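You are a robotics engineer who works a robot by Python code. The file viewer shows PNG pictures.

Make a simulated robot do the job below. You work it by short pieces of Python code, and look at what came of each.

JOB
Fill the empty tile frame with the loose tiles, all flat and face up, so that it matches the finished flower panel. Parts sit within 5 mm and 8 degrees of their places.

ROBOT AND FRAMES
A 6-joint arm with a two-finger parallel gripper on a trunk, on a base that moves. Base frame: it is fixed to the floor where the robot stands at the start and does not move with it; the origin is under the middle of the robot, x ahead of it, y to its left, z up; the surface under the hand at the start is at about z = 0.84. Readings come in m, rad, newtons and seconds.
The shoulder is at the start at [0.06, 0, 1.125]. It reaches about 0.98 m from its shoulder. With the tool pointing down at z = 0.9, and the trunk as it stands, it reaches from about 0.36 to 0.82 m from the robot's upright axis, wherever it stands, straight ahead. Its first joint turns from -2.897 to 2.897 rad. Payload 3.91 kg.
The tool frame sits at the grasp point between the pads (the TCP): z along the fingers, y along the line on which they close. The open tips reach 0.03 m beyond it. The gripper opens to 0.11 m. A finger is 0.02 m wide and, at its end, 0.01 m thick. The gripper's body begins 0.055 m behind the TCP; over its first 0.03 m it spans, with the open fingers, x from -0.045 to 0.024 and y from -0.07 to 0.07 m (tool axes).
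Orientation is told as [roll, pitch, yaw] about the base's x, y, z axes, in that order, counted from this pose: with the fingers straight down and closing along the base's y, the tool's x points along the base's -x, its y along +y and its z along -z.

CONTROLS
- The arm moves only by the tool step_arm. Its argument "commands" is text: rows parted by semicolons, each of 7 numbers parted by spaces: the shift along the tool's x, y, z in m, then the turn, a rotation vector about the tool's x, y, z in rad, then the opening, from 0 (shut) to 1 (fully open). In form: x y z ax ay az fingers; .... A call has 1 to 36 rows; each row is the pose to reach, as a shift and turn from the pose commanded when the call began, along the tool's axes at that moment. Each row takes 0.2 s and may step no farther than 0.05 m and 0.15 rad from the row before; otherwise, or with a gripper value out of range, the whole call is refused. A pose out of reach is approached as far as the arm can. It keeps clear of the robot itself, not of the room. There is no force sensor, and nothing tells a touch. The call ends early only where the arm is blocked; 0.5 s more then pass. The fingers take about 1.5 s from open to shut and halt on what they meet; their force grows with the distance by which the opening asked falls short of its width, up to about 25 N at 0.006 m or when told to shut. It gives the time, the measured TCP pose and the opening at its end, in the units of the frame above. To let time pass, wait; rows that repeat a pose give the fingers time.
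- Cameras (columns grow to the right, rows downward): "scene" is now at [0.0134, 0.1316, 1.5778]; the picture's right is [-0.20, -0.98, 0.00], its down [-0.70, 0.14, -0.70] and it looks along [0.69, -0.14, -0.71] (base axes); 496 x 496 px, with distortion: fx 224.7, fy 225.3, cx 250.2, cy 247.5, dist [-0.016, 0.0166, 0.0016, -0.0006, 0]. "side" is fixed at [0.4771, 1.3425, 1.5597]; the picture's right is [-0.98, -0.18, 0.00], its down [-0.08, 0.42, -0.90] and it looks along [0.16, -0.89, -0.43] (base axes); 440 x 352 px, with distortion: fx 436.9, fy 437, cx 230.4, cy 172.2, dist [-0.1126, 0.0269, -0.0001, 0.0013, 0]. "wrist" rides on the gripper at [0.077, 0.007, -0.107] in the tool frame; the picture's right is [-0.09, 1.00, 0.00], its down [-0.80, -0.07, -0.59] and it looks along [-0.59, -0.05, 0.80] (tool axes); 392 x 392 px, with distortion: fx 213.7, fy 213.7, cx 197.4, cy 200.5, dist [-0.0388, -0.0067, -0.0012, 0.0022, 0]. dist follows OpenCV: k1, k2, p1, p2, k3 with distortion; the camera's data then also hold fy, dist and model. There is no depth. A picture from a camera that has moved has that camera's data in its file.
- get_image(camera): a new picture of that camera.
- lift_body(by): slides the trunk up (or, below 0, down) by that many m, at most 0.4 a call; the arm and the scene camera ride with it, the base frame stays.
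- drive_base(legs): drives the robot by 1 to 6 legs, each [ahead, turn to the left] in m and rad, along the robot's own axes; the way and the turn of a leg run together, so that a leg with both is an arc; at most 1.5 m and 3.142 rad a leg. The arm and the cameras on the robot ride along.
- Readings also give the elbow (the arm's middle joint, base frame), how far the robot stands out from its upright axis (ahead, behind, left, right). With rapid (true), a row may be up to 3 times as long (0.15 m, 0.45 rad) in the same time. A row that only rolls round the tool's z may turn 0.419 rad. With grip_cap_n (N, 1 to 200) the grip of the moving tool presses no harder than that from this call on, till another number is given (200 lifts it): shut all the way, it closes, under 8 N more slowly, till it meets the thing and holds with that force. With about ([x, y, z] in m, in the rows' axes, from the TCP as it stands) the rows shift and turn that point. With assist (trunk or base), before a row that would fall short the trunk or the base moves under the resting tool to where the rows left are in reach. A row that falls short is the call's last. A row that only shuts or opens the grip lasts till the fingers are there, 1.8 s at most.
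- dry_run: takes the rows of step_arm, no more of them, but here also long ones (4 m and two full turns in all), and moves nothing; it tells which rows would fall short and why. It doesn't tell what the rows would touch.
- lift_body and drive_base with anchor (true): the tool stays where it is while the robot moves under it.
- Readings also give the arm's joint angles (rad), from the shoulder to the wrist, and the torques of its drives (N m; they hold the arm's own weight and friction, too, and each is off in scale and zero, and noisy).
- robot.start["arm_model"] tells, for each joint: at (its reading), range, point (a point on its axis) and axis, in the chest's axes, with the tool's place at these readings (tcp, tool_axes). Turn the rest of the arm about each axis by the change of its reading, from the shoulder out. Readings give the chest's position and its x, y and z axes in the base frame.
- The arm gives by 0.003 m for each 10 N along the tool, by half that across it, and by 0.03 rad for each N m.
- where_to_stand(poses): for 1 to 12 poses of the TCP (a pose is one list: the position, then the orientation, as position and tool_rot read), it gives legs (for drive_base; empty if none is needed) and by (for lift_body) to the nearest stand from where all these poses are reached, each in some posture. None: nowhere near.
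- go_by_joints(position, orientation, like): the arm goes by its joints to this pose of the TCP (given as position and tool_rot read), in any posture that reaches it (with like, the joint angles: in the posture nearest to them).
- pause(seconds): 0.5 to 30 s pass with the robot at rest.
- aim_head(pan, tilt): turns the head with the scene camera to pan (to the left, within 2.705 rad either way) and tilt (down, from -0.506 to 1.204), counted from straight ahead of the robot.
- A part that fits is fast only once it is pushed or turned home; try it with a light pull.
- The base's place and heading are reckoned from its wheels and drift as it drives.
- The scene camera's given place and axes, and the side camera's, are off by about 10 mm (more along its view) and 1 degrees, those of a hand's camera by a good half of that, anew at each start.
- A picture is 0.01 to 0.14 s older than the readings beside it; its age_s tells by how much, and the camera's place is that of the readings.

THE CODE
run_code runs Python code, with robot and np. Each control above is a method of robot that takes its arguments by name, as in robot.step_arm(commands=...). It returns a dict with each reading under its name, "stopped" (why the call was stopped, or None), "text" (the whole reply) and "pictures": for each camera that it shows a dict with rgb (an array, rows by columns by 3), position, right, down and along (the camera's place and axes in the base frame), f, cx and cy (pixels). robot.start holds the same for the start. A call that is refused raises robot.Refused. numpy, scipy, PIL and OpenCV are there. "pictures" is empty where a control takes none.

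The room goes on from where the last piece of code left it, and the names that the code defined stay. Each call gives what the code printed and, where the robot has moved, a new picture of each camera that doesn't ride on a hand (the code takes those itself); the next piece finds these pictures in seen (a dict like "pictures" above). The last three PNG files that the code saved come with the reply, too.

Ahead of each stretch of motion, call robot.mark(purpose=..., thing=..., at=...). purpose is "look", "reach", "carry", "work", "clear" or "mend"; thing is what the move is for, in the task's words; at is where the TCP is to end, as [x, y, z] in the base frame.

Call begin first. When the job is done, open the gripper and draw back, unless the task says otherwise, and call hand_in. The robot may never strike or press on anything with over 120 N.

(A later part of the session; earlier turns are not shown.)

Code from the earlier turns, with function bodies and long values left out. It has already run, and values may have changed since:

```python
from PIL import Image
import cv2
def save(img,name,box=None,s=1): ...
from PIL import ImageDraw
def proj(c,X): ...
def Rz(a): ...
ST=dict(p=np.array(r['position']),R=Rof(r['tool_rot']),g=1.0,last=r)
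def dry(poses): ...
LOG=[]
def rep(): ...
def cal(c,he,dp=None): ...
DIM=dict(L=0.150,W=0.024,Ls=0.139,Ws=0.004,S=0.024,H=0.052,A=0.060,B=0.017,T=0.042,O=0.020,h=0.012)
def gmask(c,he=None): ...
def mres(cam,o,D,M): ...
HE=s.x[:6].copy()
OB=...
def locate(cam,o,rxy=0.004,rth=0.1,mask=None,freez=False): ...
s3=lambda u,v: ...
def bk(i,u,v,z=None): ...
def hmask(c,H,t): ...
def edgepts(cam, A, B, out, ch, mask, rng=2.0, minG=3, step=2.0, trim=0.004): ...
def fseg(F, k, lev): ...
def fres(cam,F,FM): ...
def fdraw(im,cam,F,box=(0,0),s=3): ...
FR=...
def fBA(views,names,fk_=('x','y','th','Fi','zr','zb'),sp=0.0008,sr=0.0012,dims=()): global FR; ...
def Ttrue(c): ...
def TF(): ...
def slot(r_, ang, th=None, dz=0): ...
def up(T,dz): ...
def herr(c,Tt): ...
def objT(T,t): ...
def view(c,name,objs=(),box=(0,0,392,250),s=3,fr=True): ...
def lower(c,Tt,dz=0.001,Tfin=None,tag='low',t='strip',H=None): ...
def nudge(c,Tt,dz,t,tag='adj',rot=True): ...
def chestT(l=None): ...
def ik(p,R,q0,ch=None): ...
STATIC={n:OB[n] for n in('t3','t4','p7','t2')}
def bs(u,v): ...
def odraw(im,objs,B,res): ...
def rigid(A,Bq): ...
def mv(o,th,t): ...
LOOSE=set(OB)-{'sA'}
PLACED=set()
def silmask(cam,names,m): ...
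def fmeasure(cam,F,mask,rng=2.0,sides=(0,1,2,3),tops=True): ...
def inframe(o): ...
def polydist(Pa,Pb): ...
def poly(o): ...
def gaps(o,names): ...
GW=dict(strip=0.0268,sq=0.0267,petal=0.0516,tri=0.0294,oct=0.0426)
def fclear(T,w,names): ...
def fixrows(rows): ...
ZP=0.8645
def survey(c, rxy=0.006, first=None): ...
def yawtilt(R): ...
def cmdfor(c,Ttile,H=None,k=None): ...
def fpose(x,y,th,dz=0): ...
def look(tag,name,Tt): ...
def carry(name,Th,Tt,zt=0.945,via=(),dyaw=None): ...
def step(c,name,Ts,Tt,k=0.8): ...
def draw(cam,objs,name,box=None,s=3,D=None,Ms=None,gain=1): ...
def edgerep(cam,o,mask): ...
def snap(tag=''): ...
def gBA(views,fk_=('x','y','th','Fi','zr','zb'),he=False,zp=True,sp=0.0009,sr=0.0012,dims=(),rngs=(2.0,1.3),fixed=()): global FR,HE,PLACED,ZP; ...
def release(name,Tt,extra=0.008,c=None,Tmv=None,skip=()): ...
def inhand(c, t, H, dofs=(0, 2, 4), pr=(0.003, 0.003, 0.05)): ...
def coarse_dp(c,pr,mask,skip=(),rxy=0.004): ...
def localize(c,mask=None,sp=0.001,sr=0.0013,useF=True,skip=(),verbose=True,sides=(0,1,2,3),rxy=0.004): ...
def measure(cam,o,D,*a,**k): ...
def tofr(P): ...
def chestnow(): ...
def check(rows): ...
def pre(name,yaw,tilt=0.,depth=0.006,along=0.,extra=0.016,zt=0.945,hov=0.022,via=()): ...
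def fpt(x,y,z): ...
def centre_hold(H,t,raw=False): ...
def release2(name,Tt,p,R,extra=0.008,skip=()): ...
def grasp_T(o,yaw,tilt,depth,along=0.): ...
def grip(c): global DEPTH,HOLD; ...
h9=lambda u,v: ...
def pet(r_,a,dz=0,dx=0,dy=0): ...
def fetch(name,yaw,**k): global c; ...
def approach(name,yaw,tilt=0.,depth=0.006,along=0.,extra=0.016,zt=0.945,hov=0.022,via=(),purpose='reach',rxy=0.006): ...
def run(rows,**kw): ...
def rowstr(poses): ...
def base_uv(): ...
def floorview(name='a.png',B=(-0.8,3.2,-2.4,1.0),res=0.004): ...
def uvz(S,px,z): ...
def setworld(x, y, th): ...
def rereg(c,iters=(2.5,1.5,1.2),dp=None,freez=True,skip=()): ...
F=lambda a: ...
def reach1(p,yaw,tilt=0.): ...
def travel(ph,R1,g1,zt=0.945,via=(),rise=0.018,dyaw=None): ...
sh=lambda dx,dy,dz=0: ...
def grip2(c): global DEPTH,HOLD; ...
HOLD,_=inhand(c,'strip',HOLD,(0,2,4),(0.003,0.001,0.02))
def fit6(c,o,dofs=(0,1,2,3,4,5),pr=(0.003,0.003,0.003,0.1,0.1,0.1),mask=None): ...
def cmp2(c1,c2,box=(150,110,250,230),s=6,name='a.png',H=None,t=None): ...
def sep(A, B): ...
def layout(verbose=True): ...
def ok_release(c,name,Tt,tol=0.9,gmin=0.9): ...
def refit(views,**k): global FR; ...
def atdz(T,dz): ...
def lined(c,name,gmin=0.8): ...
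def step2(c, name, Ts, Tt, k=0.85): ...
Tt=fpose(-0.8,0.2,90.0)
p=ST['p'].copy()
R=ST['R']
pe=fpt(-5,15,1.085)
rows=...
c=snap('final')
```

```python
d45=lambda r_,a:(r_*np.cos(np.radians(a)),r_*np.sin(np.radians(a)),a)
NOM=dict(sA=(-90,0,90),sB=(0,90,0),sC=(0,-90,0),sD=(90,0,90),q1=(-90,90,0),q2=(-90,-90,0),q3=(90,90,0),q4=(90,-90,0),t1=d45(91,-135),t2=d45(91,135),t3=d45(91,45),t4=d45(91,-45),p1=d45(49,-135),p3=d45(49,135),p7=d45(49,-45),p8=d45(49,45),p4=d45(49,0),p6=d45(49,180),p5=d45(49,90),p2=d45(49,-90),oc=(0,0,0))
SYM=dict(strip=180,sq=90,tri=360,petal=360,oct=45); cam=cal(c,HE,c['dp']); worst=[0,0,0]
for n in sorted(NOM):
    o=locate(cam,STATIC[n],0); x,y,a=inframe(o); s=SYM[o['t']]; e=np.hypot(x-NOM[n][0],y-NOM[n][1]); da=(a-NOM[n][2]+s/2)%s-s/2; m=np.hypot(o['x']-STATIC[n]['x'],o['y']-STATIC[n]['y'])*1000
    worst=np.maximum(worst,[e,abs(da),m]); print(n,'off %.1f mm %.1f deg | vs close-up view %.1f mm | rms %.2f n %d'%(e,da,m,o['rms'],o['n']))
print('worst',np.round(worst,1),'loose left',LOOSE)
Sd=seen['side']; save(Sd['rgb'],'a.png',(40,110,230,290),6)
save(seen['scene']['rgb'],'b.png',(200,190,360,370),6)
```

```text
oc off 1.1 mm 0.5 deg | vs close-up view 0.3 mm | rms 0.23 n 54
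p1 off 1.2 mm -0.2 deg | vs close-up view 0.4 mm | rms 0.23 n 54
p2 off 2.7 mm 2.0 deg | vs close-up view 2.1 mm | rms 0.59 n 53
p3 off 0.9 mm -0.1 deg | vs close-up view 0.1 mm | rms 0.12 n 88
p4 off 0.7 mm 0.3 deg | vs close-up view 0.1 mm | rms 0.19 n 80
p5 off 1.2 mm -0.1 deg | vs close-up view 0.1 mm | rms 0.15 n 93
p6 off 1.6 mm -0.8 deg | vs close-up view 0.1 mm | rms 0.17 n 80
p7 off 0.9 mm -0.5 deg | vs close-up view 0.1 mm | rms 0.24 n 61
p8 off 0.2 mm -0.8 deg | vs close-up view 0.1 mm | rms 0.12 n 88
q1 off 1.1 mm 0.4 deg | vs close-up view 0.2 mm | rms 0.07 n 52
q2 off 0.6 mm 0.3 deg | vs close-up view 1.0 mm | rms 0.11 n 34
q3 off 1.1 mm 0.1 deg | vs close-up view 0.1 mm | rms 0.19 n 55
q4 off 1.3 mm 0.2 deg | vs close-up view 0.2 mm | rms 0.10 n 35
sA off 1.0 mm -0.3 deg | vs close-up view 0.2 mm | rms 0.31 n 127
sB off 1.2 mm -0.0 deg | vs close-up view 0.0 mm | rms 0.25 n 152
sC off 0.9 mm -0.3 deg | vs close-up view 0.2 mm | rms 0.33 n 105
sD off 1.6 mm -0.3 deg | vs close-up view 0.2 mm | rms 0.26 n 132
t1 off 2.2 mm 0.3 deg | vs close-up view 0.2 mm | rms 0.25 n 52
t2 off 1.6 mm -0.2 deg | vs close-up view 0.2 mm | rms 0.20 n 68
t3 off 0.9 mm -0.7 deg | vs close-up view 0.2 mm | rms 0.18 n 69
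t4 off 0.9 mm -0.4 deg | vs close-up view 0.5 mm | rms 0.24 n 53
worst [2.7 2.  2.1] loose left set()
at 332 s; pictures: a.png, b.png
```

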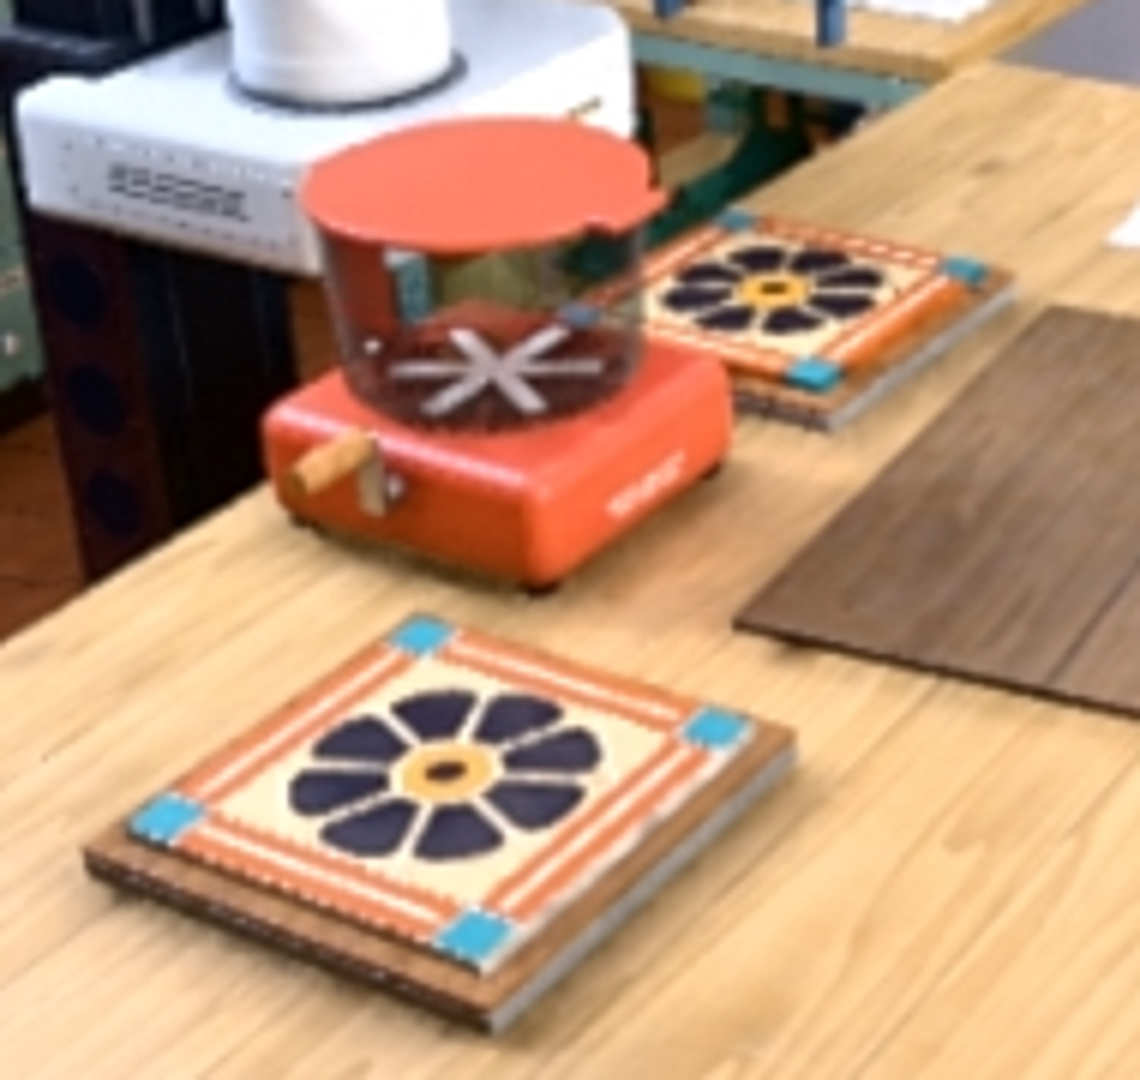

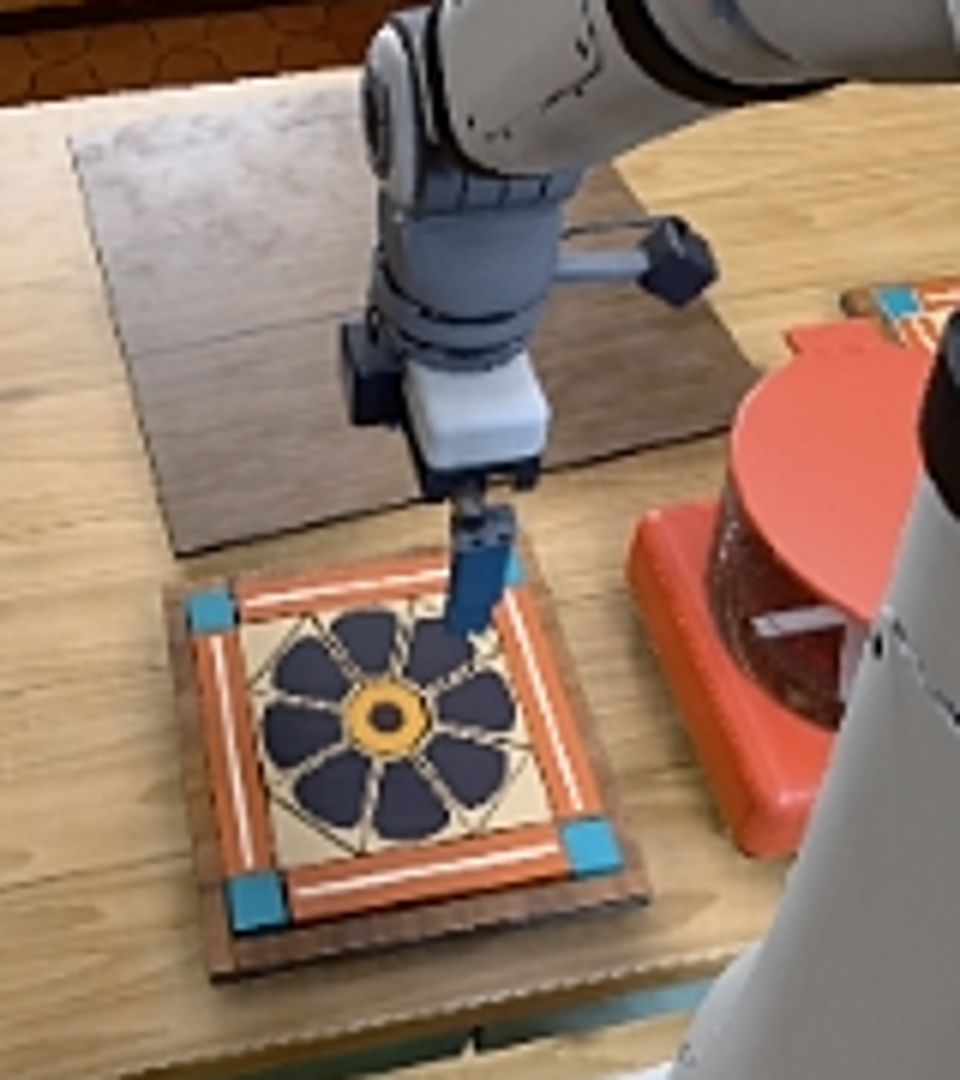

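```python
def fortho(cam,res=0.00022,R_=0.115):
    g=np.arange(R_,-R_,-res); X,Y=np.meshgrid(g,g,indexing='ij'); P=np.stack([X,Y,0*X,1+0*X],-1)@TF().T
    uv=proj(cam,P[...,:3]).astype(np.float32); im=Image.fromarray(cv2.remap(cam['rgb'],uv[...,0],uv[...,1],cv2.INTER_CUBIC)); d=ImageDraw.Draw(im)
    for n in PLACED:
        o=objT(fpose(*NOM[n]),OB[n]['t']); Pf=(poly(o)-[FR['x'],FR['y']])@Rz(FR['th'])[:2,:2]
        for x,y in Pf: u,v=(R_-y)/res,(R_-x)/res; d.ellipse((u-2,v-2,u+2,v+2),fill=(0,255,0))
    return im
fortho(cam).save('a.png')
for k in LOG:
    if k.get('tag') in('rel_p2','car_oc','rel_oc'):
        cm=cal(k,HE,k['dp']); m=k.get('mask',gmask(k)); M=measure(cm,STATIC['p2'],DIM,1.2,m,minG=7); print(k['tag'],len(M),np.median(np.abs(mres(cm,STATIC['p2'],DIM,M))).round(2))
```

```text
rel_p2 88 0.18
car_oc 14 0.22
rel_oc 27 0.23
at 332 s; pictures: a.png
```

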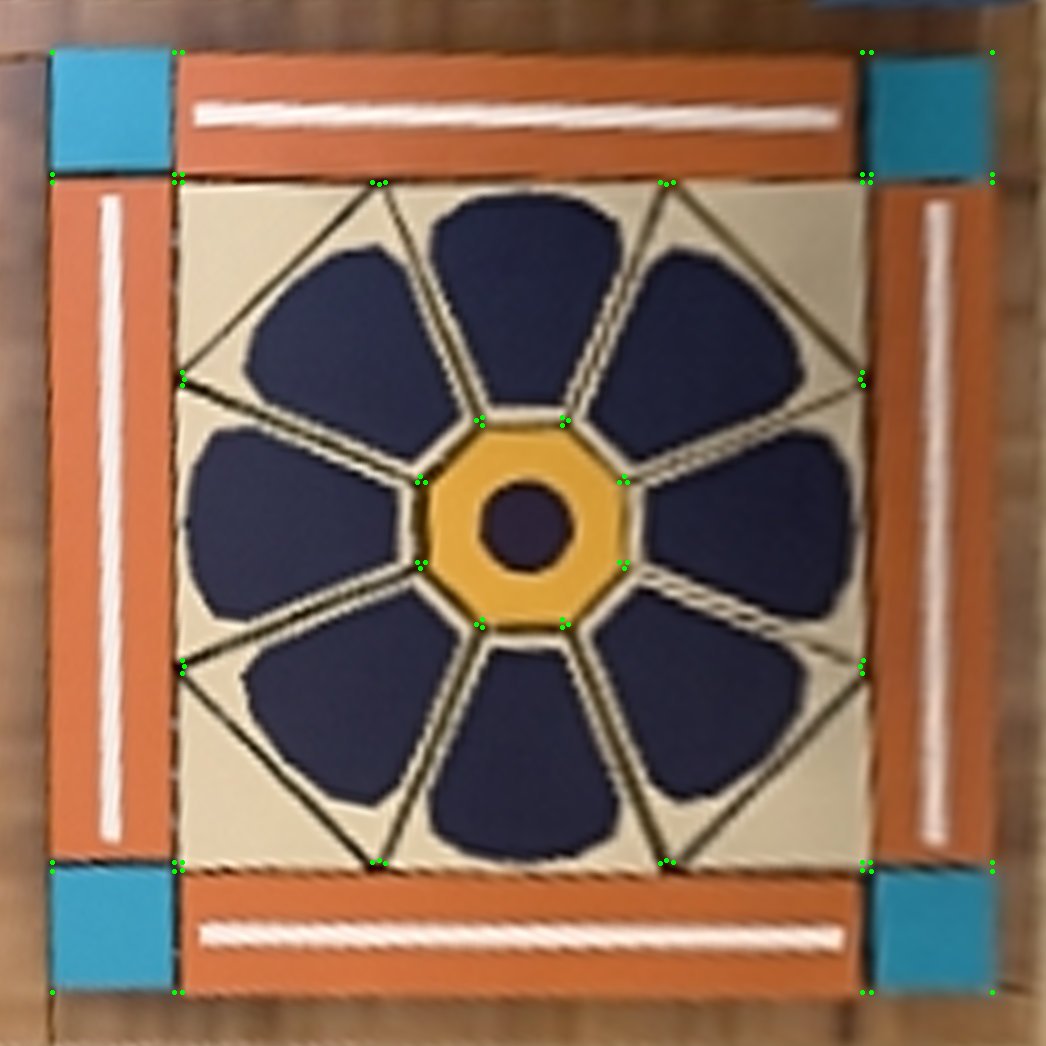

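Request:
hand_in()

```text
Handed in.
```

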